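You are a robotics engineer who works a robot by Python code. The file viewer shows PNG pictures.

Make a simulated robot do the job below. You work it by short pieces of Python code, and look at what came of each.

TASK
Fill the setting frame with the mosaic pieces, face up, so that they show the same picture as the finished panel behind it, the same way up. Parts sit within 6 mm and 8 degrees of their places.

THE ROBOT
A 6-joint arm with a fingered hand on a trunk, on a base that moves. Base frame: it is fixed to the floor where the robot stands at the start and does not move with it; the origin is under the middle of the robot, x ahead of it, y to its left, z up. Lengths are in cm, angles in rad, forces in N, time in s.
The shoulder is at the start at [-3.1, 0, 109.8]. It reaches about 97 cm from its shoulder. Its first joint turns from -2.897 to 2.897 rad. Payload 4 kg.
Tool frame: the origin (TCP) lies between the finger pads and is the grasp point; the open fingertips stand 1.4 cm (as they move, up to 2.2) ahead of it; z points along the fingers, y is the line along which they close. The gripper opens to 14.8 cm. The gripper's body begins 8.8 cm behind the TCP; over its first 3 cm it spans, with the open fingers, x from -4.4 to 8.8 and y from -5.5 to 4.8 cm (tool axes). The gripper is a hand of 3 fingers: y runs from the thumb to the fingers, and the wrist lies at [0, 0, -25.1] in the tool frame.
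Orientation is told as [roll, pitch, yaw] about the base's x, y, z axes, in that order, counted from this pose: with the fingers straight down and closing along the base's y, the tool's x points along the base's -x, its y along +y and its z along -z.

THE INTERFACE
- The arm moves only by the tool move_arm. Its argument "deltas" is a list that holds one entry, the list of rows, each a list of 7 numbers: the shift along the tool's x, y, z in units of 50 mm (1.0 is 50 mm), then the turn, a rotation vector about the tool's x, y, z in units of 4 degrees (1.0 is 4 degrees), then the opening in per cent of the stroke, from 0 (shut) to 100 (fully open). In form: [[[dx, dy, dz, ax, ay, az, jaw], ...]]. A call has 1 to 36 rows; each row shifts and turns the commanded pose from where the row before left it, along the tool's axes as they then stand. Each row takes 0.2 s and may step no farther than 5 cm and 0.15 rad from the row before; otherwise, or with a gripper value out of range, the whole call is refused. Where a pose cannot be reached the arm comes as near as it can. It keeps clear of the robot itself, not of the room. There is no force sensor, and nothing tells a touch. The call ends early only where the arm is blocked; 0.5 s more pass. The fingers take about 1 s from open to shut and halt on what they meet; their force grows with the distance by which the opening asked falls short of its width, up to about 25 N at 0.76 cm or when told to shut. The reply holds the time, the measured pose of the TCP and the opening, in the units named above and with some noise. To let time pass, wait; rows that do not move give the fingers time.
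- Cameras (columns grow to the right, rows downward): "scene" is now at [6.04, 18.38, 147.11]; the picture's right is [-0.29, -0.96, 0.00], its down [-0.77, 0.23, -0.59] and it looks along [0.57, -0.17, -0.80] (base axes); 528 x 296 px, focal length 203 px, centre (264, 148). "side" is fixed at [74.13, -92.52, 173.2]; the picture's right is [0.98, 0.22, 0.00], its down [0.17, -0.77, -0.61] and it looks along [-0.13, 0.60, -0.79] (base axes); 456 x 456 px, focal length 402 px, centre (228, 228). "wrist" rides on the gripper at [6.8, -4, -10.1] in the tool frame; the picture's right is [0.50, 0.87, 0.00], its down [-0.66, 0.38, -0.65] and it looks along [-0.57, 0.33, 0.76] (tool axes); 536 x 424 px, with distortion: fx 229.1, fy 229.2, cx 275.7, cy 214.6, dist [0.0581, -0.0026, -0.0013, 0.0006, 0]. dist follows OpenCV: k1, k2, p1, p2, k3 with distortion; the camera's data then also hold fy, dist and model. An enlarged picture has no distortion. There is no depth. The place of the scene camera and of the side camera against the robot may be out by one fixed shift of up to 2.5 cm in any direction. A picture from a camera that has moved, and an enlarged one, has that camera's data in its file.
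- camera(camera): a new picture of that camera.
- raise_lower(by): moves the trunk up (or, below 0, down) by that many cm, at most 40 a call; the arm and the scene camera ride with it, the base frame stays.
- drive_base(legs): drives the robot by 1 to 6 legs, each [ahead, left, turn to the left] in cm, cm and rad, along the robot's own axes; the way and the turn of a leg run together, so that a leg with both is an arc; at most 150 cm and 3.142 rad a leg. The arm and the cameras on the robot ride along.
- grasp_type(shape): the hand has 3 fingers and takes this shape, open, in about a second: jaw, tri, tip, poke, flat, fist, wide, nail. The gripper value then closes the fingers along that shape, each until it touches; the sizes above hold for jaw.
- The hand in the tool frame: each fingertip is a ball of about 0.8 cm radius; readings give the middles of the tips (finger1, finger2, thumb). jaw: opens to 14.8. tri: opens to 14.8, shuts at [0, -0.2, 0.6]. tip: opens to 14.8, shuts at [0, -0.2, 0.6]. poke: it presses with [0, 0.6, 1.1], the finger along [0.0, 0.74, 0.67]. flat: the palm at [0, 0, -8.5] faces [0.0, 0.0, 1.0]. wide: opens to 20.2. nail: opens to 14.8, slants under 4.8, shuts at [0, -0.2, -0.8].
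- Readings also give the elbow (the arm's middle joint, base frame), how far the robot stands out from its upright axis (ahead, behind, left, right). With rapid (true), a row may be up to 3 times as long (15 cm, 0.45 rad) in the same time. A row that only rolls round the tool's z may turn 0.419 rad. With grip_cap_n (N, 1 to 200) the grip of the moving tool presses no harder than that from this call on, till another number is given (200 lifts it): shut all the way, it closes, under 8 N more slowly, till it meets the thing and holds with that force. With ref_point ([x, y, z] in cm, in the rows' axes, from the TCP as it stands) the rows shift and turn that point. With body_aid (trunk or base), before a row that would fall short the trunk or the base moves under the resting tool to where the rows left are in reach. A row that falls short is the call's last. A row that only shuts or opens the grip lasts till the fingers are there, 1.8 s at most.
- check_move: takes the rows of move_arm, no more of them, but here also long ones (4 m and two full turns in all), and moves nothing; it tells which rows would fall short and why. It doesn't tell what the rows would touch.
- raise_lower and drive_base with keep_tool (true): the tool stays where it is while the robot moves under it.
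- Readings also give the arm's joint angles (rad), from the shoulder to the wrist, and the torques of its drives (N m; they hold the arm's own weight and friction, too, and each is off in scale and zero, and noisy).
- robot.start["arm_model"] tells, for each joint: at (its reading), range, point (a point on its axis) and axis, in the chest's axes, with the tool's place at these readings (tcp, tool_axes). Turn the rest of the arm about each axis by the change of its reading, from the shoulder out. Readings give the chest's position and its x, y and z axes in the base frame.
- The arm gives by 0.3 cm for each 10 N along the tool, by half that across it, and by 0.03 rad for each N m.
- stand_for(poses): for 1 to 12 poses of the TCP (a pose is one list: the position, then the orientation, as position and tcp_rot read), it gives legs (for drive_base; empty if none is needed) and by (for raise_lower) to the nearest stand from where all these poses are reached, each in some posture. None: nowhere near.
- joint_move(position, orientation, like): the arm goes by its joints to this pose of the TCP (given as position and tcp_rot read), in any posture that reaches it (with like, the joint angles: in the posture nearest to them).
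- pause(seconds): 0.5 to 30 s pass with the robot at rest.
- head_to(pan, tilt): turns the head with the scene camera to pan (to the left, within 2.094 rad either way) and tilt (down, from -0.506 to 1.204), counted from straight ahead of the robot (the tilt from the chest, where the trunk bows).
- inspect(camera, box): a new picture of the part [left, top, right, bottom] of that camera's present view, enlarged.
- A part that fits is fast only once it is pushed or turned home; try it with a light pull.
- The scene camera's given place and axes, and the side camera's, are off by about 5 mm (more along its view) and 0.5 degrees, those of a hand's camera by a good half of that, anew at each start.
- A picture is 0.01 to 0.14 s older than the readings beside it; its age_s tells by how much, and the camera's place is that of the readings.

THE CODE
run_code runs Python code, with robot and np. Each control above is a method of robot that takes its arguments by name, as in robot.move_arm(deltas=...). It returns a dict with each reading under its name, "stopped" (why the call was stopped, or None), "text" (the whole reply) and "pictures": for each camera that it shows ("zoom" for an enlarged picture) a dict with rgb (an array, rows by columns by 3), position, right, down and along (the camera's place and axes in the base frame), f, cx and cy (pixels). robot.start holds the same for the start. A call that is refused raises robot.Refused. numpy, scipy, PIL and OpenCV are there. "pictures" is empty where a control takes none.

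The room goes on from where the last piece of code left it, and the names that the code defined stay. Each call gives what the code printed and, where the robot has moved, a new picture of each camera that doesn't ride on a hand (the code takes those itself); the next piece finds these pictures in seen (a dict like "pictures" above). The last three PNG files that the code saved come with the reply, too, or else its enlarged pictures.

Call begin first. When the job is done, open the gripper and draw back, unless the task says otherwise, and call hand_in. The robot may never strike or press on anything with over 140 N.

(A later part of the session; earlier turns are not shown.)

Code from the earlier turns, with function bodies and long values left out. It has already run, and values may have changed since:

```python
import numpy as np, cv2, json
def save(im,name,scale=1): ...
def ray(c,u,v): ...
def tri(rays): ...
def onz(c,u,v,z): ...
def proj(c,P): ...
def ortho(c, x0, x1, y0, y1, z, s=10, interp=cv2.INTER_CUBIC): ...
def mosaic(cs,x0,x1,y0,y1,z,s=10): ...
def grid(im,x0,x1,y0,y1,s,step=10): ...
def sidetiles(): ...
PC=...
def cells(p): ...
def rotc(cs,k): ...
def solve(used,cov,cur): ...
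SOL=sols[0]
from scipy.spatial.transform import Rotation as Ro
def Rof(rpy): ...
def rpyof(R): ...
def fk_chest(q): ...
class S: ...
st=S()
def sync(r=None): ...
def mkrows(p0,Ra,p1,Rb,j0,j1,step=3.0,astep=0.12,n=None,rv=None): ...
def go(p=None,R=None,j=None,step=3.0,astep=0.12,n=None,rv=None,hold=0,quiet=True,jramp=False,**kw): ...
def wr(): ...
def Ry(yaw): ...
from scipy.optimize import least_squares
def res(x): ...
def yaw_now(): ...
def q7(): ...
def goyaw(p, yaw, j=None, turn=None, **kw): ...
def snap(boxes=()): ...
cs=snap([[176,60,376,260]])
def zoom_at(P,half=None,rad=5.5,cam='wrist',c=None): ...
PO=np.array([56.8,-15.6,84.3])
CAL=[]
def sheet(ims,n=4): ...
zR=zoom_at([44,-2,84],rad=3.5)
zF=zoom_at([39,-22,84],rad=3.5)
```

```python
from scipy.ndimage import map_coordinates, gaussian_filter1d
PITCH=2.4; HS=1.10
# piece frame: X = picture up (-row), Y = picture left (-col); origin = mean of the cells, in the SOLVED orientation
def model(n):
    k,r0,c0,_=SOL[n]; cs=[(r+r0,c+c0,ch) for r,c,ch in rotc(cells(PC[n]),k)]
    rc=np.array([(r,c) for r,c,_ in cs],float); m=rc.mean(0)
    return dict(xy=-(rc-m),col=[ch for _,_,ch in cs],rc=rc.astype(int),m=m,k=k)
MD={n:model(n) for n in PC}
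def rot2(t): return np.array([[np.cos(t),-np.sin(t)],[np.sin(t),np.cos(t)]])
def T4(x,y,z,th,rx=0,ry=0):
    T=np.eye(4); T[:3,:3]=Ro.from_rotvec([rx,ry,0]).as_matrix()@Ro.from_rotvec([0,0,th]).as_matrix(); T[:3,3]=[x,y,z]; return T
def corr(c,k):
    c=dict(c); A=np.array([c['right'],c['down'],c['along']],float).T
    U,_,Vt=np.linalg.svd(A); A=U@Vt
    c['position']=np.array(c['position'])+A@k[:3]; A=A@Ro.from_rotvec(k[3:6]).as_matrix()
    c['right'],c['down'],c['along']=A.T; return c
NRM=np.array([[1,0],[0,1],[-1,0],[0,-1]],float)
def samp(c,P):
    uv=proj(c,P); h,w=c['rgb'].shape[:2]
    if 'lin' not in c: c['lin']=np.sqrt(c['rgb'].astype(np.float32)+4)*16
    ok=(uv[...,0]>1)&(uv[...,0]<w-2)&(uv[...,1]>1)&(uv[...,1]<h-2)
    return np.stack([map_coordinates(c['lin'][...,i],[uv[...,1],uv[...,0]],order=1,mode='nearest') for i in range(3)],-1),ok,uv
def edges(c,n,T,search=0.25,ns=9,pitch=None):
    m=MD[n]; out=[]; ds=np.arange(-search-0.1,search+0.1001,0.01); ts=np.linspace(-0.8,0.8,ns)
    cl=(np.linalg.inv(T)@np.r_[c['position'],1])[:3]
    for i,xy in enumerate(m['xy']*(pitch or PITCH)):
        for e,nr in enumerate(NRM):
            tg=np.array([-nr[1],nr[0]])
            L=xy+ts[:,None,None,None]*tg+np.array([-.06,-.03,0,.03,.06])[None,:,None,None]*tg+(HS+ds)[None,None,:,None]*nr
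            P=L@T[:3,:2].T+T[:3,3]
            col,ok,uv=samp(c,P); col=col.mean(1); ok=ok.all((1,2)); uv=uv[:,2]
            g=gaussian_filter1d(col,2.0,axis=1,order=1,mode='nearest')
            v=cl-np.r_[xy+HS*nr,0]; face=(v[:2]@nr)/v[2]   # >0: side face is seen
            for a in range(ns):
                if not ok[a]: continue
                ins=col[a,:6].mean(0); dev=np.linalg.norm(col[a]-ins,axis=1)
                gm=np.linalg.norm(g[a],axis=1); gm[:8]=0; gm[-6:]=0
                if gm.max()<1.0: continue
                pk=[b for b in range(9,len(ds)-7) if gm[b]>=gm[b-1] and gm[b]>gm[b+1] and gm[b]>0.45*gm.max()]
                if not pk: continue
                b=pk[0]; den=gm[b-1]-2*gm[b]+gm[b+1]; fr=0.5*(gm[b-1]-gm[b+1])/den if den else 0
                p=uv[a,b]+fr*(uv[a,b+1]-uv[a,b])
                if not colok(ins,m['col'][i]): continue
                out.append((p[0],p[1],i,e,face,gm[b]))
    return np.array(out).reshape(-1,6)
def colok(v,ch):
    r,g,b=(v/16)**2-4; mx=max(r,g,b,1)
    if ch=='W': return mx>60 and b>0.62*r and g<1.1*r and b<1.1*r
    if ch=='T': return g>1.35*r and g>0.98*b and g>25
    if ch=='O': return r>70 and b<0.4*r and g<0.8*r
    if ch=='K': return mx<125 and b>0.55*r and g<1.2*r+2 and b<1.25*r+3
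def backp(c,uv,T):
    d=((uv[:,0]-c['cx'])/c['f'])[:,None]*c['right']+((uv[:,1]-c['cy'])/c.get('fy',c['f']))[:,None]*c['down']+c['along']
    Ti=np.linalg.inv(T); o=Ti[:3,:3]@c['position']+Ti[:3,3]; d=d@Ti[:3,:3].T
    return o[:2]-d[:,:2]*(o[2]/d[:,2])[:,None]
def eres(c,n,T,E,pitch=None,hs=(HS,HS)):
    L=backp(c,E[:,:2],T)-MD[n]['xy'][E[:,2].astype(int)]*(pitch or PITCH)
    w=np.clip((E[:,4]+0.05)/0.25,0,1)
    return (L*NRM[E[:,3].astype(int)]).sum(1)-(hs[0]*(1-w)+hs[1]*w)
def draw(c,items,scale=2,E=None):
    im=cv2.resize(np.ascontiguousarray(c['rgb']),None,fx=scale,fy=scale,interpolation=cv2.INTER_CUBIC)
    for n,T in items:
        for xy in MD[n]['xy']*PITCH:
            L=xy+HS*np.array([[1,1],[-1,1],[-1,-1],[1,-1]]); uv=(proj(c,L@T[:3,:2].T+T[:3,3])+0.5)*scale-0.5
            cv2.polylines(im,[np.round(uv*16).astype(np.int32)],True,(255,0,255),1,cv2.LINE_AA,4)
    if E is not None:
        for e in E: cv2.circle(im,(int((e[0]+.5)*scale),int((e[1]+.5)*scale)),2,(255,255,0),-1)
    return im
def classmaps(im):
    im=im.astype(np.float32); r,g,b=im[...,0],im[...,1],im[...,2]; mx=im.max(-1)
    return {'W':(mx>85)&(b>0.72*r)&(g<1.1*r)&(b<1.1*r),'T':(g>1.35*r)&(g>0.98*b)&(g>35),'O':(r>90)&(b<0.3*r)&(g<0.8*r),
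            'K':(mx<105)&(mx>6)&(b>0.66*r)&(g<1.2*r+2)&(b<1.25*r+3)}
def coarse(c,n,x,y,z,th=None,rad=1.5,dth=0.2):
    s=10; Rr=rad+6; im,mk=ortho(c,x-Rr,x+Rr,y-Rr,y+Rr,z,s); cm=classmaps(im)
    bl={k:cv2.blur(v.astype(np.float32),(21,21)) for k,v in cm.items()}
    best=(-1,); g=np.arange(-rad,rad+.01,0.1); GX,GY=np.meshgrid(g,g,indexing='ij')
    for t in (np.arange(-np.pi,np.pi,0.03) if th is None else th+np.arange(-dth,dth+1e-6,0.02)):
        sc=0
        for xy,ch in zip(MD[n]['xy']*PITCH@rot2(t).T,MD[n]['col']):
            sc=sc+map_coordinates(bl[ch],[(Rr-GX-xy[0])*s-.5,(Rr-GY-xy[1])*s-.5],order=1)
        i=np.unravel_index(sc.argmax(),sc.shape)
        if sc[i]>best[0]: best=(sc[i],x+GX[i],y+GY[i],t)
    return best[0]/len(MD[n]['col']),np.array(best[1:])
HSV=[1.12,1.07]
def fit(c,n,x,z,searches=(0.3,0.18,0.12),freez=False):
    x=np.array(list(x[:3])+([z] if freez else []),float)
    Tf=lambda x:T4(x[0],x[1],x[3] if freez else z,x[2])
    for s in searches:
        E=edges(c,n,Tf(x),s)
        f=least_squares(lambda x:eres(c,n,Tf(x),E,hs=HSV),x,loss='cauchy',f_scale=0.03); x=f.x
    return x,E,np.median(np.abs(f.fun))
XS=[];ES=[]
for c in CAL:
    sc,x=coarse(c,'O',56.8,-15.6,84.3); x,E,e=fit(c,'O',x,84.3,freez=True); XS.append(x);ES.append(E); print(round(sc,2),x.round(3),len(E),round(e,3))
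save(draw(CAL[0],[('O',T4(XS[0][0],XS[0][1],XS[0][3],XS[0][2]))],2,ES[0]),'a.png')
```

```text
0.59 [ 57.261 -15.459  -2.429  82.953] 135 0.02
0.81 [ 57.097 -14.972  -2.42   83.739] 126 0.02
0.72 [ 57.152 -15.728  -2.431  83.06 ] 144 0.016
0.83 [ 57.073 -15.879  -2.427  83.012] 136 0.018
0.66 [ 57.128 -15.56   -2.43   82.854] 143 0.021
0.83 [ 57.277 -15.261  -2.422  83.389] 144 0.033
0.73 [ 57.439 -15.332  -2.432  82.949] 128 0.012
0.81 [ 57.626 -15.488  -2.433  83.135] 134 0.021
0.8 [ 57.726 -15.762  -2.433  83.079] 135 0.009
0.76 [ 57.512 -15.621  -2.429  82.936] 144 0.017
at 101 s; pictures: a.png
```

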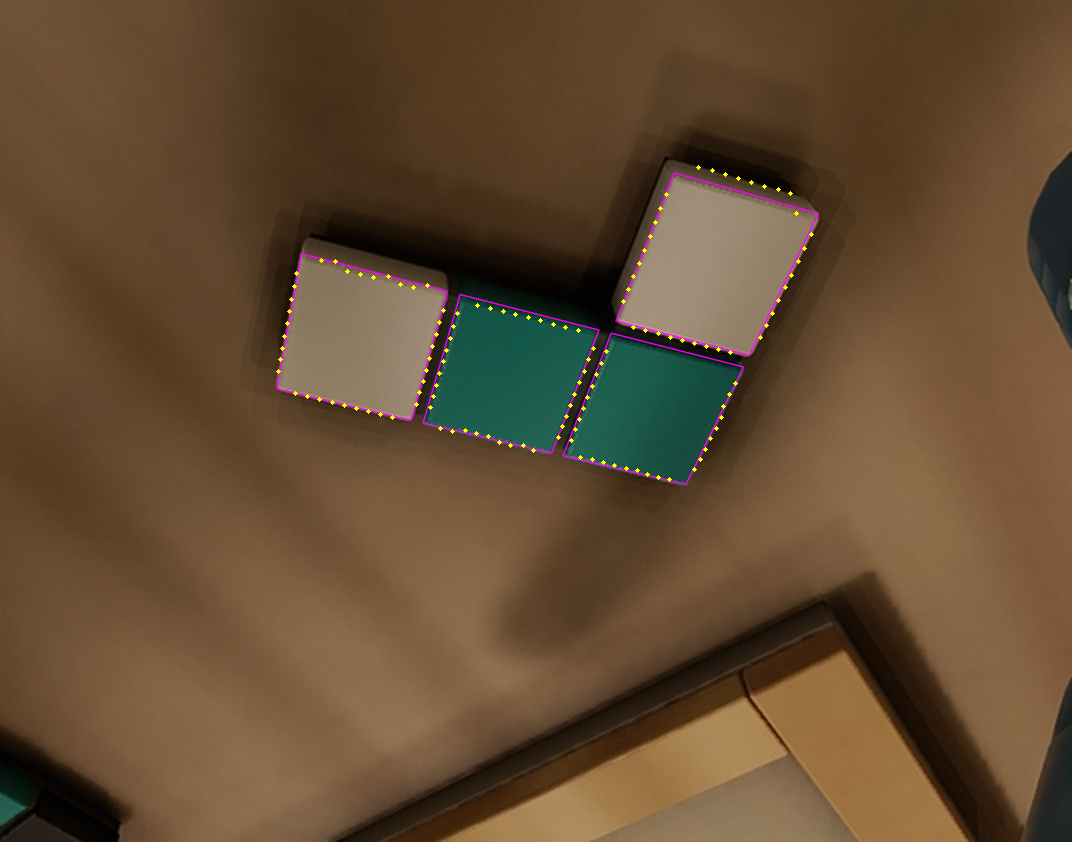

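```python
def res(x,parts=False):
    T=T4(x[0],x[1],x[3],x[2]); o=[eres(corr(c,x[7:13]),'O',T,E,pitch=x[4],hs=x[5:7]) for c,E in zip(CAL,ES)]
    if parts: return o
    return np.concatenate(o+[x[7:10]/0.3*0.03,x[10:13]/0.005*0.03])
f=least_squares(res,np.r_[57.3,-15.5,-2.43,83,2.4,1.12,1.07,np.zeros(6)],loss='cauchy',f_scale=0.03,x_scale='jac')
print(f.x.round(4)); print([round(np.median(np.abs(o)),3) for o in res(f.x,True)])
KC=f.x[7:13].copy()
for c,E in zip(CAL,ES):
    g=least_squares(lambda x:eres(corr(c,KC),'O',T4(x[0],x[1],f.x[3],x[2]),E,pitch=f.x[4],hs=f.x[5:7]),f.x[:3],loss='cauchy',f_scale=0.03)
    print((g.x-f.x[:3]).round(3),np.median(np.abs(g.fun)).round(3))
```

```text
[ 5.75219e+01 -1.55519e+01 -2.32940e+00  9.46558e+01  2.48280e+00
  1.14460e+00  1.14480e+00 -3.06000e-01  7.85930e+00 -9.28260e+00
 -6.50000e-03  5.05000e-02 -8.23000e-02]
[np.float64(0.03), np.float64(0.076), np.float64(0.124), np.float64(0.014), np.float64(0.028), np.float64(0.054), np.float64(0.036), np.float64(0.026), np.float64(0.013), np.float64(0.08)]
[-0.053 -0.034  0.001] 0.015
[-0.009  0.1   -0.001] 0.032
[ 0.119 -0.136 -0.005] 0.02
[-0.005 -0.004  0.002] 0.013
[0.065 0.051 0.003] 0.016
[-0.082 -0.109  0.006] 0.035
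[ 0.045  0.062 -0.   ] 0.012
[-0.021  0.015 -0.005] 0.015
[ 0.002 -0.008 -0.005] 0.01
[ 0.06  -0.086 -0.001] 0.019
at 101 s; pictures: none, as the robot has not moved
```

```python
EI=[]
for c,E,x in zip(CAL,ES,XS):
    e=eres(c,'O',T4(x[0],x[1],x[3],x[2]),E,hs=HSV); EI.append(E[np.abs(e)<0.06])
def res(x,parts=False):
    T=T4(x[0],x[1],x[3],x[2]); nu=x[13:].reshape(-1,6)
    o=[eres(corr(c,x[7:13]+nu[i]),'O',T,E,pitch=x[4],hs=x[5:7])/0.05 for i,(c,E) in enumerate(zip(CAL,EI))]
    if parts: return o
    return np.concatenate(o+[x[7:10]/0.3,x[10:13]/0.005,(nu[:,:3]/0.04).ravel(),(nu[:,3:]/0.001).ravel()])
f=least_squares(res,np.r_[57.3,-15.5,-2.43,83,2.4,1.12,1.07,np.zeros(6),np.zeros(6*len(CAL))],x_scale='jac')
np.set_printoptions(suppress=True,linewidth=160)
print(f.x[:13].round(4)); print(np.sqrt(np.diag(np.linalg.inv(f.jac.T@f.jac)))[:13].round(4)); print(f.x[13:].reshape(-1,6).round(4)); print([float(round(np.std(o)*0.05,3)) for o in res(f.x,True)])
KC=f.x[7:13].copy()
for c,E in zip(CAL,EI):
    g=least_squares(lambda x:eres(corr(c,KC),'O',T4(x[0],x[1],f.x[3],x[2]),E,pitch=f.x[4],hs=f.x[5:7]),f.x[:3],loss='cauchy',f_scale=0.03)
    print((g.x-f.x[:3]).round(3),np.median(np.abs(g.fun)).round(3))
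```

```text
[ 57.4103 -15.6912  -2.4247  82.579    2.4848   1.15     1.1344   0.1457  -0.1262  -0.1584  -0.0098   0.0019  -0.0027]
[0.0195 0.019  0.0049 0.3172 0.0137 0.0077 0.0083 0.0565 0.2018 0.2301 0.0023 0.0034 0.004 ]
[[ 0.0138 -0.0564 -0.0706  0.0006  0.0002 -0.    ]
 [-0.0241  0.0579  0.1765 -0.0015 -0.0008  0.0002]
 [ 0.0113 -0.0871 -0.0014  0.0011  0.0002 -0.0002]
 [ 0.0205  0.0484 -0.0261 -0.0007  0.      0.0006]
 [-0.0251  0.0379 -0.0277 -0.0003 -0.     -0.0006]
 [ 0.0062 -0.0108 -0.0118  0.0002 -0.0001  0.0007]
 [ 0.0458  0.0459 -0.004  -0.0005  0.0006  0.    ]
 [ 0.0302 -0.0292 -0.0109  0.0003  0.0004  0.0002]
 [ 0.0635 -0.0162  0.044   0.0003  0.0012 -0.0006]
 [-0.1395  0.0073 -0.0707  0.     -0.0016 -0.0005]]
[0.025, 0.031, 0.02, 0.028, 0.026, 0.025, 0.02, 0.028, 0.014, 0.023]
[-0.064 -0.061 -0.002] 0.012
[ 0.022  0.154 -0.003] 0.017
[ 0.096 -0.079 -0.003] 0.011
[-0.065 -0.038  0.002] 0.01
[-0.012  0.042 -0.006] 0.012
[-0.012 -0.017  0.007] 0.016
[ 0.01   0.084 -0.003] 0.009
[-0.026  0.054 -0.002] 0.018
[ 0.068  0.05  -0.007] 0.013
[ 0.012 -0.166  0.002] 0.021
at 101 s; pictures: none, as the robot has not moved
```

```python
PO=np.array([57.4,-15.6,83])
CAL2=[]
for p in [(57,-15,88),(57,-15,88),(57.02,-15,88),(57,-15,88.02),(57,-12,88),(57,-15,88),(61,-15,88),(53,-15,88),(57,-15,88),(57,-9,88),(57,-15,93),(57,-15,98),(57,-15,104),(57,-8,104),(62,-8,98),(52,-8,98),(57,-15,88)]:
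    goyaw(p,-2.3,100,hold=1)
    c=zoom_at(PO); CAL2.append(c)
    cc=corr(c,KC); sc,x=coarse(cc,'O',57.4,-15.6,83.2,-2.42); x,E,e=fit(cc,'O',x,83.2,freez=True)
    ee=eres(cc,'O',T4(x[0],x[1],x[3],x[2]),E,hs=HSV); c['E']=E[np.abs(ee)<0.06]
    print(p,st.r['position'],st.r['tcp_rot'],x.round(3),len(c['E']),round(e,3))
```

```text
(57, -15, 88) [56.98, -14.95, 88.37] [-0.004, 0.002, -2.295] [ 57.377 -15.444  -2.413  83.196] 115 0.017
(57, -15, 88) [56.98, -14.95, 88.37] [-0.004, 0.002, -2.295] [ 57.343 -15.442  -2.421  83.17 ] 114 0.021
at [56.93, -15.11, 88.49] [-0.004, 0.002, -2.295] err [-0.09 -0.11  0.49] [0.004 0.002 0.005] w 14.72
(57.02, -15, 88) [56.93, -15.11, 88.49] [-0.004, 0.002, -2.295] [ 57.331 -15.466  -2.423  83.15 ] 120 0.022
(57, -15, 88.02) [56.92, -15.1, 88.5] [-0.004, 0.002, -2.295] [ 57.351 -15.513  -2.422  83.13 ] 116 0.023
(57, -12, 88) [56.74, -12.13, 88.36] [-0.002, 0.0, -2.295] [ 57.414 -15.425  -2.425  83.079] 120 0.014
at [57.04, -15.35, 88.49] [-0.004, 0.002, -2.295] err [ 0.04 -0.35  0.49] [0.004 0.002 0.005] w 14.72
(57, -15, 88) [57.04, -15.35, 88.49] [-0.004, 0.002, -2.295] [ 57.416 -15.462  -2.423  83.079] 117 0.02
(61, -15, 88) [60.9, -14.97, 88.44] [-0.006, 0.0, -2.295] [ 57.338 -15.597  -2.425  83.018] 139 0.019
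(53, -15, 88) [53.1, -15.32, 88.32] [-0.002, 0.002, -2.295] [ 57.472 -15.529  -2.426  83.088] 110 0.022
(57, -15, 88) [56.93, -15.17, 88.31] [-0.004, 0.0, -2.295] [ 57.411 -15.484  -2.424  83.065] 117 0.021
at [57.06, -9.2, 88.58] [-0.002, 0.0, -2.295] err [ 0.06 -0.2   0.58] [0.001 0.001 0.005] w 14.72
(57, -9, 88) [57.06, -9.2, 88.58] [-0.002, 0.0, -2.295] [ 57.401 -15.498  -2.428  83.141] 117 0.01
at [56.98, -15.21, 93.66] [-0.004, 0.004, -2.295] err [-0.02 -0.21  0.66] [0.006 0.    0.005] w 14.72
(57, -15, 93) [56.98, -15.21, 93.66] [-0.004, 0.004, -2.295] [ 57.359 -15.408  -2.428  83.245] 111 0.015
at [56.93, -15.35, 98.59] [-0.004, 0.002, -2.295] err [-0.07 -0.35  0.59] [0.004 0.002 0.005] w 14.72
(57, -15, 98) [56.93, -15.35, 98.59] [-0.004, 0.002, -2.295] [ 57.431 -15.448  -2.418  83.33 ] 98 0.02
at [56.93, -15.48, 104.35] [-0.004, 0.002, -2.295] err [-0.07 -0.48  0.35] [0.004 0.002 0.005] w 14.72
(57, -15, 104) [56.93, -15.48, 104.35] [-0.004, 0.002, -2.295] [ 57.506 -15.497  -2.419  83.298] 105 0.017
at [56.86, -8.36, 104.47] [-0.002, 0.002, -2.295] err [-0.14 -0.36  0.47] [0.003 0.    0.005] w 14.72
(57, -8, 104) [56.86, -8.36, 104.47] [-0.002, 0.002, -2.295] [ 57.489 -15.499  -2.426  83.25 ] 120 0.012
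at [62.02, -8.06, 98.56] [-0.004, 0.002, -2.295] err [ 0.02 -0.06  0.56] [0.004 0.002 0.005] w 14.72
(62, -8, 98) [62.02, -8.06, 98.56] [-0.004, 0.002, -2.295] [ 57.429 -15.538  -2.428  83.151] 122 0.013
at [52.12, -8.41, 98.32] [-0.002, 0.002, -2.295] err [ 0.12 -0.41  0.32] [0.003 0.    0.005] w 14.72
(52, -8, 98) [52.12, -8.41, 98.32] [-0.002, 0.002, -2.295] [ 57.423 -15.402  -2.42   83.309] 107 0.019
at [56.99, -15.33, 88.54] [-0.004, 0.002, -2.295] err [-0.01 -0.33  0.54] [0.004 0.002 0.005] w 14.72
(57, -15, 88) [56.99, -15.33, 88.54] [-0.004, 0.002, -2.295] [ 57.287 -15.443  -2.424  83.072] 113 0.024
at 118 s; pictures: scene, side, 187_zoom.png, 190_zoom.png, 193_zoom.png
```

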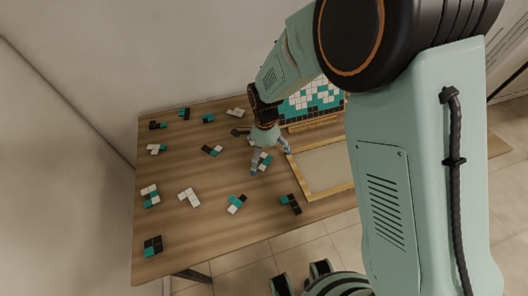

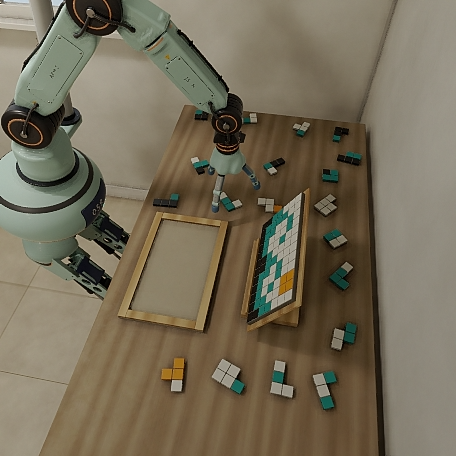

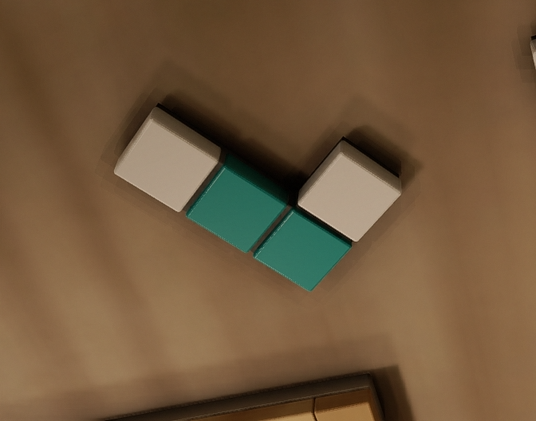

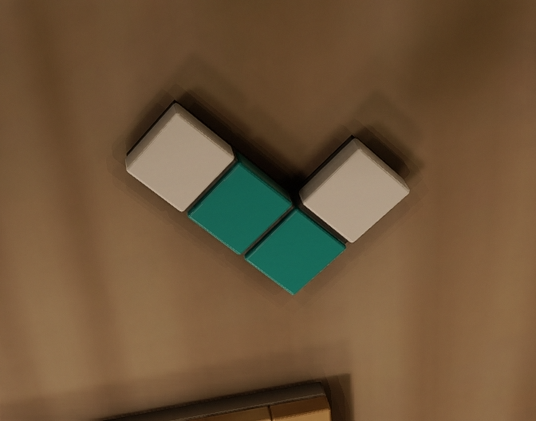

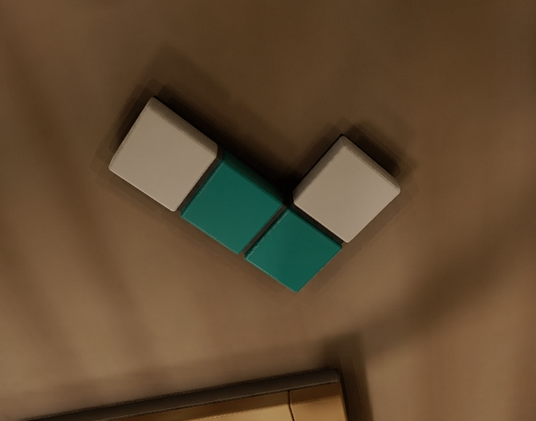

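```python
for c,E in zip(CAL,EI): c['E']=E
ALL=CAL+CAL2
def res(x,parts=False):
    T=T4(x[0],x[1],x[3],x[2]); nu=x[13:].reshape(-1,6)
    o=[eres(corr(c,x[7:13]+nu[i]),'O',T,c['E'],pitch=x[4],hs=x[5:7])/0.06 for i,c in enumerate(ALL)]
    if parts: return o
    return np.concatenate(o+[x[7:10]/0.3,x[10:13]/0.005,(nu[:,:3]/0.05).ravel(),(nu[:,3:]/0.001).ravel()])
f=least_squares(res,np.r_[57.3,-15.5,-2.43,83,2.4,1.12,1.07,np.zeros(6),np.zeros(6*len(ALL))],x_scale='jac')
print(f.x[:13].round(4)); print(np.sqrt(np.diag(np.linalg.inv(f.jac.T@f.jac)))[:13].round(4)); print([float(round(np.std(o)*0.06,3)) for o in res(f.x,True)])
KC=f.x[7:13].copy()
for c in ALL:
    E=c['E']
    g=least_squares(lambda x:eres(corr(c,KC),'O',T4(x[0],x[1],f.x[3]+x[3],x[2]),E,pitch=f.x[4],hs=f.x[5:7]),np.r_[f.x[:3],0],loss='cauchy',f_scale=0.03)
    g2=least_squares(lambda x:eres(corr(c,KC),'O',T4(x[0],x[1],f.x[3],x[2]),E,pitch=f.x[4],hs=f.x[5:7]),f.x[:3],loss='cauchy',f_scale=0.03)
    print((g2.x-f.x[:3]).round(3),g.x[3].round(2),np.median(np.abs(g.fun)).round(3),c['tp'],c['q'])
```

```text
[ 57.3485 -15.6985  -2.4246  83.0349   2.4158   1.132    1.0738   0.3202   0.0046  -0.0437  -0.0106  -0.0062  -0.0047]
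[0.018  0.0176 0.0032 0.3032 0.0065 0.0048 0.0055 0.0372 0.1979 0.2281 0.0015 0.0021 0.0026]
[0.022, 0.034, 0.022, 0.027, 0.03, 0.025, 0.023, 0.026, 0.02, 0.023, 0.026, 0.022, 0.026, 0.024, 0.023, 0.025, 0.024, 0.023, 0.025, 0.02, 0.022, 0.02, 0.021, 0.021, 0.022, 0.02, 0.024]
[-0.014  0.008 -0.001] -0.1 0.013 [ 55.11 -14.78  88.46] [-0.15   0.415  0.     1.951 -0.038  0.623  1.312]
[ 0.03   0.167 -0.011] 0.76 0.015 [ 55.91 -13.89  96.  ] [-0.171  0.293  0.     1.88  -0.031  0.813  0.524]
[ 0.097 -0.005 -0.005] 0.14 0.01 [ 56.67 -14.82  89.13] [-0.145  0.429  0.     1.899 -0.033  0.661 -0.298]
[-0.062  0.017  0.003] 0.06 0.012 [ 55.09 -13.54  92.94] [-0.18   0.326  0.     1.937 -0.038  0.721 -1.061]
[-0.012  0.141 -0.011] -0.07 0.013 [ 55.73 -14.61  88.45] [-0.152  0.428  0.     1.927 -0.035  0.637  0.113]
[-0.048 -0.024  0.004] 0.32 0.01 [ 56.78 -13.73  99.69] [-0.175  0.257  0.     1.81  -0.028  0.92   0.922]
[ 0.075  0.132 -0.003] -0.09 0.013 [ 55.23 -14.52  88.45] [-0.155  0.415  0.     1.946 -0.031  0.632  1.717]
[-0.008  0.11  -0.006] 0.15 0.014 [ 55.9  -13.54  94.  ] [-0.173  0.326  0.     1.895 -0.03   0.761  2.525]
[ 0.11   0.013 -0.009] 0.09 0.008 [ 56.54 -14.74  88.69] [-0.148  0.435  0.     1.899 -0.035  0.653 -2.978]
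[ 0.037 -0.121 -0.   ] -0.17 0.012 [ 55.   -13.75  91.32] [-0.175  0.36   0.     1.941 -0.04   0.689  2.133]
[ 0.001 -0.021  0.011] 0.0 0.011 [ 56.98 -14.95  88.37] [-0.14   0.447  0.     1.888 -0.03   0.656  0.892]
[-0.033 -0.007  0.003] -0.02 0.013 [ 56.98 -14.95  88.37] [-0.14   0.447  0.     1.887 -0.03   0.656  0.892]
[-0.045 -0.017  0.002] -0.01 0.017 [ 56.93 -15.11  88.49] [-0.138  0.447  0.     1.887 -0.03   0.656  0.89 ]
[-0.024 -0.057  0.001] -0.07 0.012 [ 56.92 -15.1   88.5 ] [-0.138  0.447  0.     1.887 -0.03   0.656  0.89 ]
[0.031 0.055 0.002] -0.08 0.011 [ 56.74 -12.13  88.36] [-0.201  0.454  0.     1.874 -0.047  0.663  0.965]
[0.045 0.028 0.   ] -0.07 0.016 [ 57.04 -15.35  88.49] [-0.133  0.443  0.     1.888 -0.026  0.658  0.883]
[-0.018 -0.083 -0.001] -0.08 0.018 [ 60.9  -14.97  88.44] [-0.129  0.522  0.     1.735 -0.024  0.735  0.876]
[ 0.104 -0.048 -0.004] -0.14 0.015 [ 53.1  -15.32  88.32] [-0.145  0.377  0.     2.032 -0.035  0.581  0.902]
[ 0.037  0.011 -0.   ] -0.08 0.018 [ 56.93 -15.17  88.31] [-0.138  0.449  0.     1.885 -0.03   0.656  0.888]
[ 0.004 -0.078 -0.003] -0.01 0.009 [57.06 -9.2  88.58] [-0.26   0.471  0.     1.84  -0.059  0.682  1.031]
[-0.058  0.021 -0.005] 0.05 0.011 [ 56.98 -15.21  93.66] [-0.136  0.349  0.     1.862 -0.023  0.777  0.881]
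[-0.014 -0.018  0.006] 0.11 0.011 [ 56.93 -15.35  98.59] [-0.138  0.272  0.     1.822 -0.023  0.895  0.88 ]
[ 0.02  -0.039  0.005] 0.02 0.01 [ 56.93 -15.48 104.35] [-0.138  0.199  0.     1.751 -0.021  1.04   0.876]
[-0.025 -0.077 -0.002] -0.01 0.012 [ 56.86  -8.36 104.47] [-0.293  0.236  0.     1.696 -0.049  1.061  1.044]
[-0.073 -0.09  -0.003] -0.03 0.013 [62.02 -8.06 98.56] [-0.264  0.426  0.     1.571 -0.044  0.998  1.014]
[-0.001 -0.038  0.004] 0.04 0.015 [52.12 -8.41 98.32] [-0.316  0.211  0.     1.939 -0.061  0.845  1.084]
[-0.082  0.053 -0.001] -0.08 0.016 [ 56.99 -15.33  88.54] [-0.134  0.445  0.     1.888 -0.028  0.656  0.885]
at 118 s; pictures: none, as the robot has not moved
```

```python
PITCH=2.41; HSV=[1.13,1.07]; ZT=83.05
c=corr(zR,KC)
for top,lows in [((322,90),[(347,33),(362,8)]),((705,98),[(715,38),(730,10)])]:
    P=onz(c,top[0]/2,top[1]/2,ZT)
    for l in lows:
        o,d=ray(c,l[0]/2,l[1]/2); t=((P-o)[:2]@d[:2])/(d[:2]@d[:2]); print((o+t*d-P).round(2))
c=corr(zF,KC)
print('frame corner rays')
# closed loop: st.p/st.R hold the wanted pose; corrections shift the robot's own aim
def meas(): return np.array(st.r['position'],float),Rof(st.r['tcp_rot'])
def nudge(dp,dr=np.zeros(3),hold=0,**kw):
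    row=list(st.R.T@np.array(dp,float)/5)+list(st.R.T@np.array(dr,float)/np.radians(4))+[st.j]
    st.r=robot.move_arm(deltas=[[[float(v) for v in row]]+[[0,0,0,0,0,0,st.j]]*hold],**kw); return st.r
def settle(tol=0.12,atol=0.005,it=3):
    for i in range(it):
        p,R=meas(); e=st.p-p; ea=Ro.from_matrix(st.R@R.T).as_rotvec()
        if np.abs(e).max()<tol and np.abs(ea).max()<atol: break
        nudge(e*0.85,ea*0.85)
    p,R=meas(); return (p-st.p).round(2),Ro.from_matrix(R@st.R.T).as_rotvec().round(3)
print(settle())
FV=[]
FC={'FL':(56.8,-25.2),'NL':(40,-25.8),'NR':(41,-55),'FR':(58,-54.3)}
goyaw([54,-15,92],-2.3,100)
for nm,p,yaw in [('FL',(54,-27),0.0),('FL',(55,-27),-1.2),('NL',(41,-27),-3.4),('NL',(41,-27),-2.3),('NR',(42,-52),-2.3),('NR',(42,-52),-3.4)]:
    goyaw([p[0],p[1],89],yaw,100); print(settle())
    c=zoom_at(list(FC[nm])+[83.2],rad=3.5); c['nm']=nm; FV.append(c)
save(sheet([c['rgb'] for c in FV],3),'a.png')
```

```text
[ 0.01  0.01 -0.68]
[-0.01 -0.01 -1.  ]
[ 0.04  0.07 -0.69]
[ 0.02  0.02 -1.06]
frame corner rays
(array([ 0.17,  0.13, -0.12]), array([ 0.004,  0.002, -0.005]))
(array([ 0.05,  0.  , -0.08]), array([-0.003,  0.   , -0.002]))
(array([0.1, 0. , 0. ]), array([-0.004,  0.005, -0.004]))
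(array([-0.07, -0.02,  0.06]), array([ 0.001, -0.   , -0.001]))
(array([-0.01, -0.08,  0.02]), array([ 0.002,  0.004, -0.001]))
(array([-0.01,  0.  , -0.08]), array([-0.004,  0.005, -0.001]))
(array([-0.04, -0.12, -0.04]), array([-0.002, -0.   ,  0.002]))
at 141 s; pictures: scene, side, a.png
```

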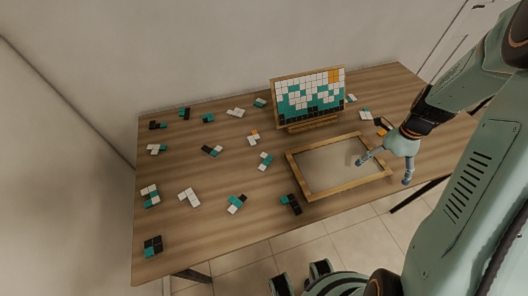

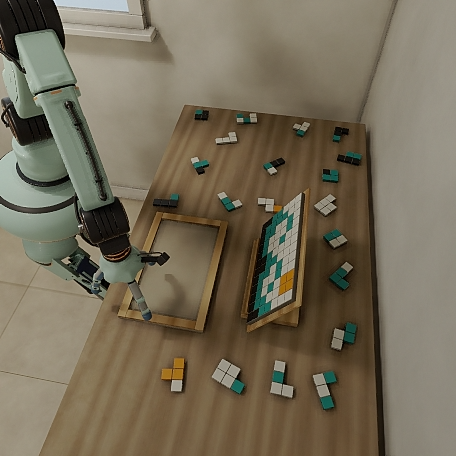

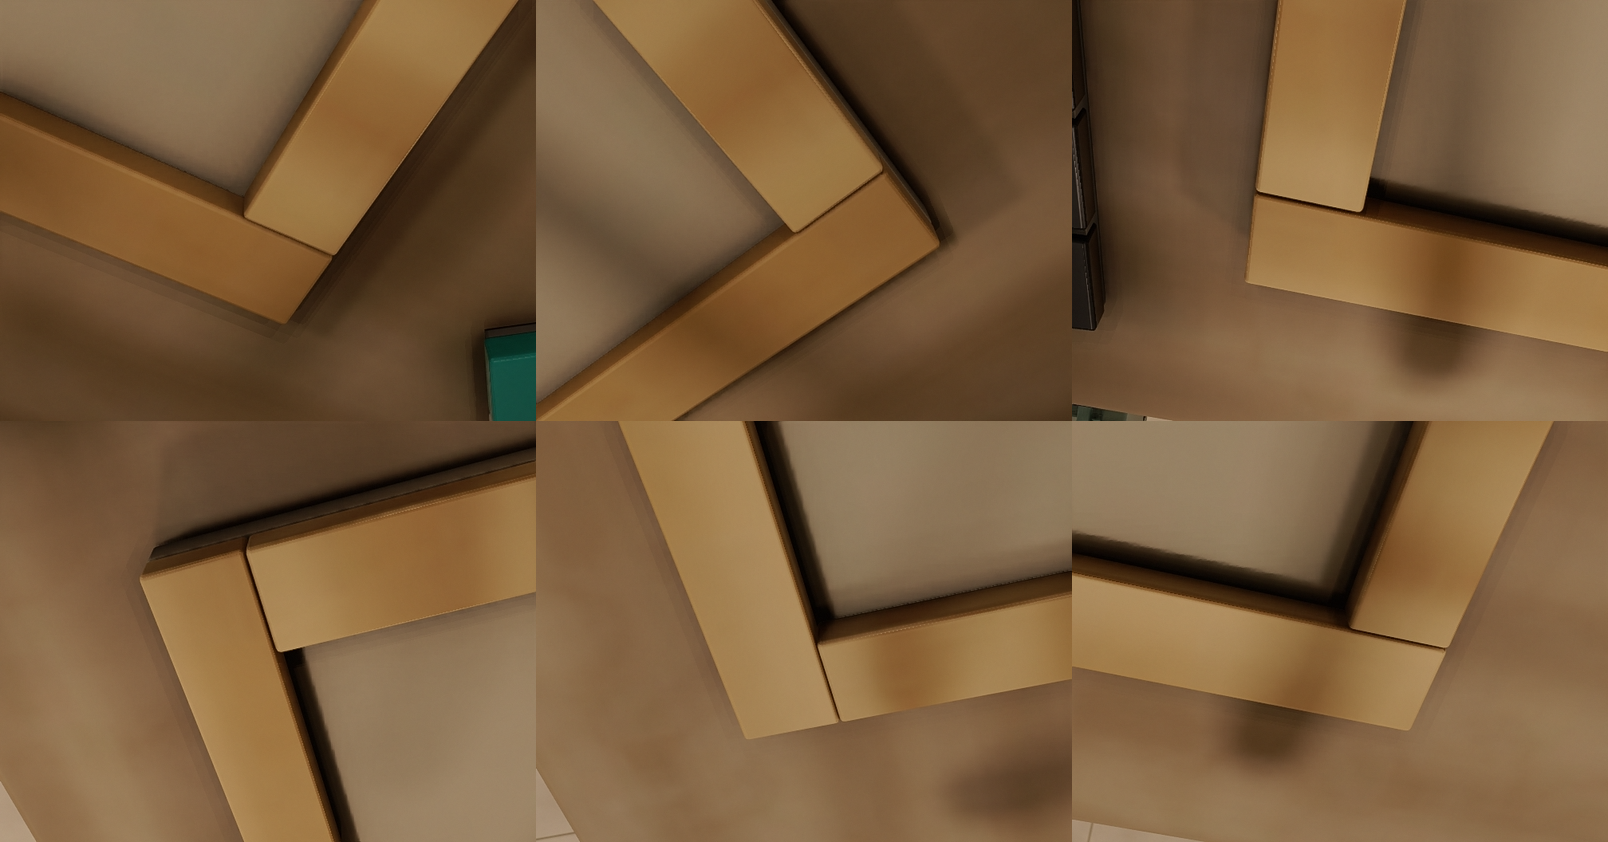

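```python
inner=[(244,216),(793-536,234),(1362-1072,212),(280,653-421),(819-536,645-421),(1350-1072,628-421)]
outer=[(287,324),(939-536,244),(1247-1072,283),(140,578-421),(747-536,740-421),(1410-1072,731-421)]
for i in (0,2,4):
    a,b=corr(FV[i],KC),corr(FV[i+1],KC)
    print(FV[i]['nm'],[tri([ray(a,*pp[i]),ray(b,*pp[i+1])])[0].round(2) for pp in (inner,outer)])
for i in range(6):
    a=corr(FV[i],KC); print(FV[i]['nm'],onz(a,*inner[i],83.25).round(2),onz(a,*outer[i],83.25).round(2))
c=corr(zF,KC); P=onz(c,683/2,497/2,83.25); print(P)
for l in [(691,428),(696,362)]:
    o,d=ray(c,l[0]/2,l[1]/2); t=((P-o)[:2]@d[:2])/(d[:2]@d[:2]); print((o+t*d-P).round(2))
```

```text
FL [array([ 56.99, -25.48,  83.76]), array([ 58.82, -23.46,  83.85])]
NL [array([ 40.23, -26.37,  83.66]), array([ 38.13, -24.52,  83.67])]
NR [array([ 41.41, -55.06,  83.99]), array([ 39.52, -57.04,  83.99])]
FL [ 57.25 -25.31  83.25] [ 59.22 -23.19  83.25]
FL [ 57.31 -25.63  83.25] [ 59.25 -23.54  83.25]
NL [ 39.93 -26.45  83.25] [ 37.76 -24.56  83.25]
NL [ 40.22 -26.49  83.25] [ 38.08 -24.57  83.25]
NR [ 41.3  -55.56  83.25] [ 39.32 -57.64  83.25]
NR [ 40.99 -55.31  83.25] [ 39.01 -57.39  83.25]
[ 37.27715117 -25.3024965   83.25      ]
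[ 0.   -0.   -0.81]
[-0.01  0.02 -1.61]
at 141 s; pictures: none, as the robot has not moved
```

```python
robot.move_arm(deltas=[[[0,0,0,0,0,0,100]]],grip_cap_n=8)
goyaw([49,-40,89],-2.3,25); go([49,-40,85.3]); print(settle(0.08))
TV=[]
def tipzoom(): 
    z=robot.inspect(camera='wrist',box=[190,120,360,270])['pictures']['zoom']; z['tp']=np.array(st.r['position'],float); z['tR']=Rof(st.r['tcp_rot']); return z
for k in range(14):
    z=85.3-0.12*k
    r=go([49,-40,z]); TV.append(tipzoom())
    print(round(z,2),r['position'],r['joint torques'][1],r['joint torques'][3],np.array(r['fingertips']).ravel())
    if r['position'][2]-z>0.3: break
go([49,-40,86])
save(sheet([c['rgb'] for c in TV],4),'a.png',0.8)
```

```text
(array([0.04, 0.  , 0.05]), array([-0.005,  0.   , -0.002]))
85.3 [49.03, -40.0, 85.35] -12.91 -4.29 [ 2.28  1.3   0.56 -2.27  1.31  0.57 -0.04 -2.6   0.66]
85.18 [48.95, -39.97, 85.26] -12.93 -4.14 [ 2.28  1.3   0.56 -2.27  1.31  0.57 -0.04 -2.6   0.66]
85.06 [48.77, -39.87, 84.98] -12.93 -4.02 [ 2.28  1.3   0.56 -2.27  1.31  0.57 -0.04 -2.6   0.66]
84.94 [48.77, -39.93, 84.98] -13.02 -4.03 [ 2.28  1.3   0.56 -2.27  1.31  0.57 -0.04 -2.6   0.66]
84.82 [49.11, -39.85, 84.86] -13.55 -3.88 [ 2.28  1.3   0.56 -2.27  1.31  0.57 -0.04 -2.6   0.66]
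84.7 [48.95, -39.86, 84.78] -12.97 -4.11 [ 2.28  1.3   0.56 -2.27  1.31  0.57 -0.04 -2.6   0.66]
84.58 [48.93, -39.87, 84.66] -13.01 -4.09 [ 2.28  1.3   0.56 -2.27  1.31  0.57 -0.04 -2.6   0.66]
84.46 [48.91, -39.86, 84.48] -13.17 -4.06 [ 2.28  1.3   0.56 -2.27  1.31  0.57 -0.04 -2.6   0.66]
84.34 [48.97, -39.8, 84.39] -13.39 -4.12 [ 2.28  1.3   0.56 -2.27  1.31  0.57 -0.04 -2.6   0.66]
84.22 [48.93, -39.84, 84.3] -12.07 -3.8 [ 2.28  1.3   0.56 -2.27  1.31  0.57 -0.04 -2.6   0.66]
84.1 [48.94, -39.87, 84.25] -11.84 -3.17 [ 2.28  1.3   0.56 -2.27  1.31  0.57  0.06 -2.64  0.46]
83.98 [48.86, -39.97, 84.04] -12.57 -4.01 [ 1.82  1.12  0.42 -1.89  0.99  0.42  0.   -2.41  0.53]
83.86 [48.96, -40.0, 84.25] -9.9 -2.04 [ 2.2   1.15  0.55 -2.09  1.2   0.52 -0.02 -2.54  0.47]
at 154 s; pictures: scene, side, a.png
```

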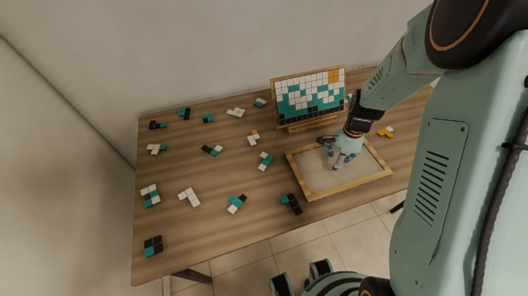

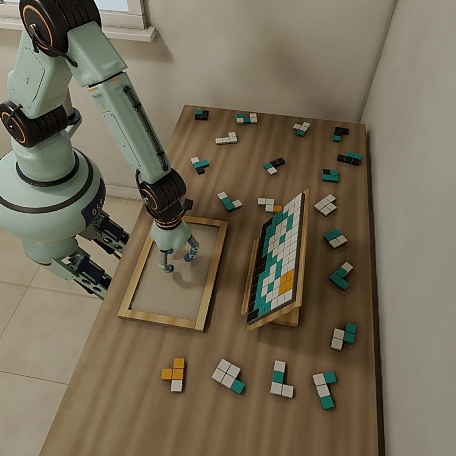

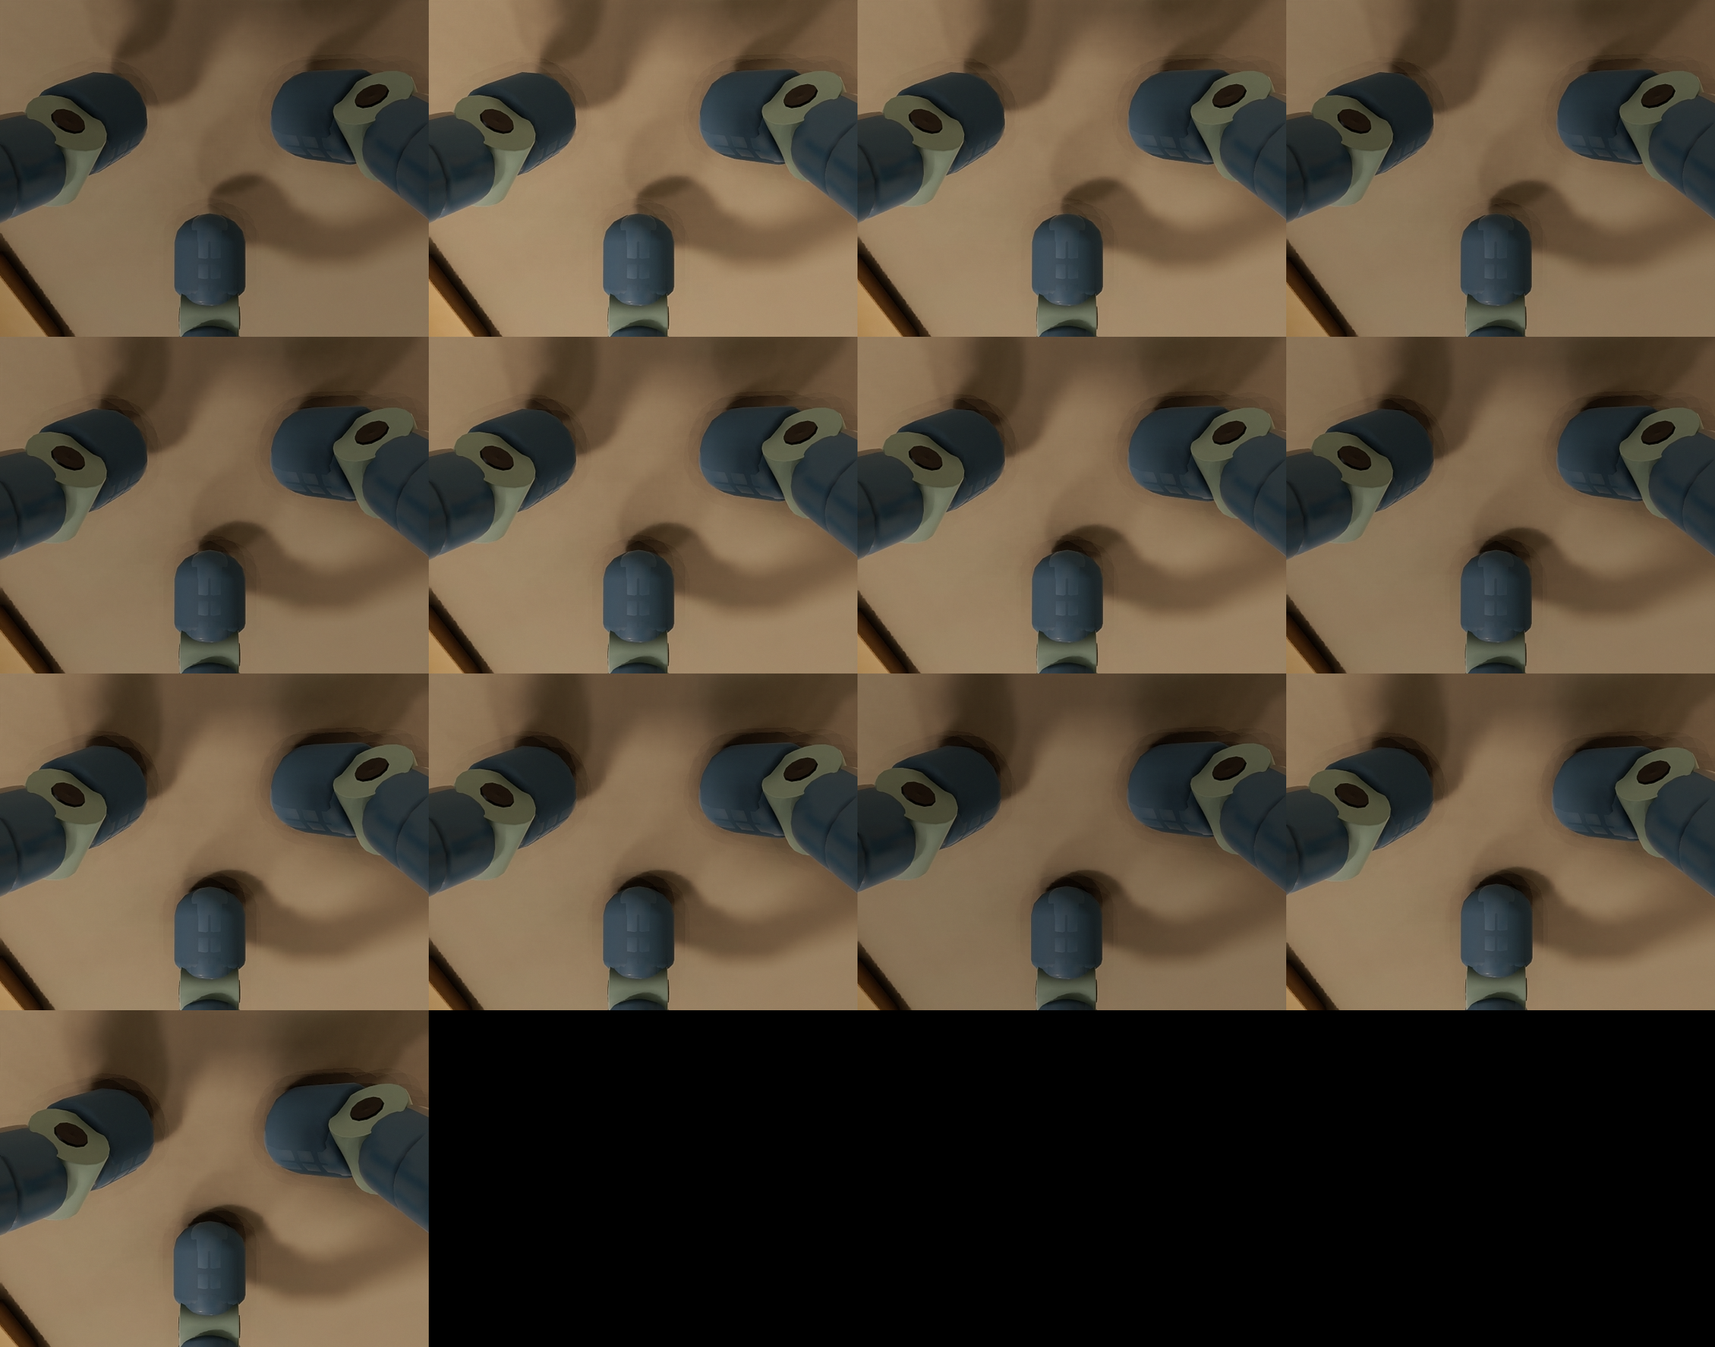

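```python
import matplotlib
```

```text
Traceback (most recent call last):
  File "code25", line 2, in <module>
    import matplotlib
ModuleNotFoundError: No module named 'matplotlib'
at 154 s; pictures: none, as the robot has not moved
```

```python
HT=1.13; RB=0.78
def rects(n):
    xy=MD[n]['xy']*PITCH; R=[(x,y,HT,HT) for x,y in xy]
    for i in range(len(xy)):
        for j in range(i):
            d=np.abs(xy[i]-xy[j])
            if abs(d.sum()-PITCH)<1e-6: m=(xy[i]+xy[j])/2; R.append((m[0],m[1],HT,HT))
    return np.array(R)
def sdist(Rc,P):
    d=np.abs(P[...,None,:]-Rc[:,:2])-Rc[:,2:]
    return (np.linalg.norm(np.maximum(d,0),axis=-1)+np.minimum(d.max(-1),0))
def radii(Rc,g,r0=6.5):
    # g: (...,3) cx,cy,phi (direction of the thumb in the piece frame)
    ang=g[...,2,None]+np.array([0,2*np.pi/3,-2*np.pi/3]); u=np.stack([np.cos(ang),np.sin(ang)],-1)
    r=np.full(ang.shape,r0)
    for _ in range(30): r=np.maximum(r-(sdist(Rc,g[...,None,:2]+r[...,None]*u).min(-1)-RB),0)
    return r,u
def contacts(Rc,g):
    r,u=radii(Rc,np.array(g,float)); out=[]
    for k in range(3):
        P=np.array(g[:2])+r[k]*u[k]; d=sdist(Rc,P); ns=[]
        for i in np.where(d<RB+0.06)[0]:
            q=np.clip(P,Rc[i,:2]-Rc[i,2:],Rc[i,:2]+Rc[i,2:]); nn=(P-q)/np.linalg.norm(P-q)
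            if not any(nn@a>0.8 for a,_ in ns): ns.append((nn,q))
            elif d[i]<=d.min()+1e-9: ns=[(a,b) for a,b in ns if nn@a<=0.8]+[(nn,q)]
        out.append((P,u[k],ns))
    return r,out
def cands(n):
    Rc=rects(n); gx=np.arange(-2.4,2.41,0.1); ph=np.radians(np.arange(0,120,2.5))
    G=np.stack(np.meshgrid(gx,gx,ph,indexing='ij'),-1)
    r,u=radii(Rc,G); mx=r.max(-1); sp=mx-r.min(-1)
    from scipy.ndimage import minimum_filter
    loc=(mx<=minimum_filter(mx,size=(7,7,7),mode=['nearest','nearest','wrap'])+1e-6)&(sp<0.25)&(mx<4.2)&(r.min(-1)>1.5)
    out=[]
    for i in zip(*np.where(loc)):
        if all(np.linalg.norm(G[i][:2]-o[0][:2])>0.5 or abs(np.sin(1.5*(G[i][2]-o[0][2])))>0.3 for o in out): out.append((G[i],mx[i]))
    return out
def drawg(n,g,s=22):
    im=np.full((260,260,3),120,np.uint8); f=lambda p:(int(130-p[1]*s),int(130-p[0]*s))
    COL={'W':(230,230,230),'K':(20,20,20),'T':(20,160,140),'O':(230,150,20)}
    for xy,ch in zip(MD[n]['xy']*PITCH,MD[n]['col']): cv2.rectangle(im,f(xy+HT),f(xy-HT),COL[ch],-1)
    r,cs=contacts(rects(n),g)
    for P,u,ns in cs: cv2.circle(im,f(P),int(RB*s),(60,90,255),-1); cv2.line(im,f(P),f(P+u*2),(60,90,255),3)
    cv2.circle(im,f(g[:2]),3,(255,0,0),-1); cv2.circle(im,f((0,0)),3,(255,255,0),-1)
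    cv2.putText(im,'%s %.1f %.1f %d r%.2f'%(n,g[0],g[1],round(np.degrees(g[2])),r.mean()),(3,14),0,0.5,(255,255,255),1)
    return im
ims=[]
for n in 'SKGDPC':
    cs=cands(n); cs.sort(key=lambda o:np.linalg.norm(o[0][:2])); row=[drawg(n,g) for g,_ in cs[:6]]
    ims+=row+[np.zeros((260,260,3),np.uint8)]*(6-len(row))
save(sheet(ims,6),'a.png')
```

```text
at 154 s; pictures: a.png
```

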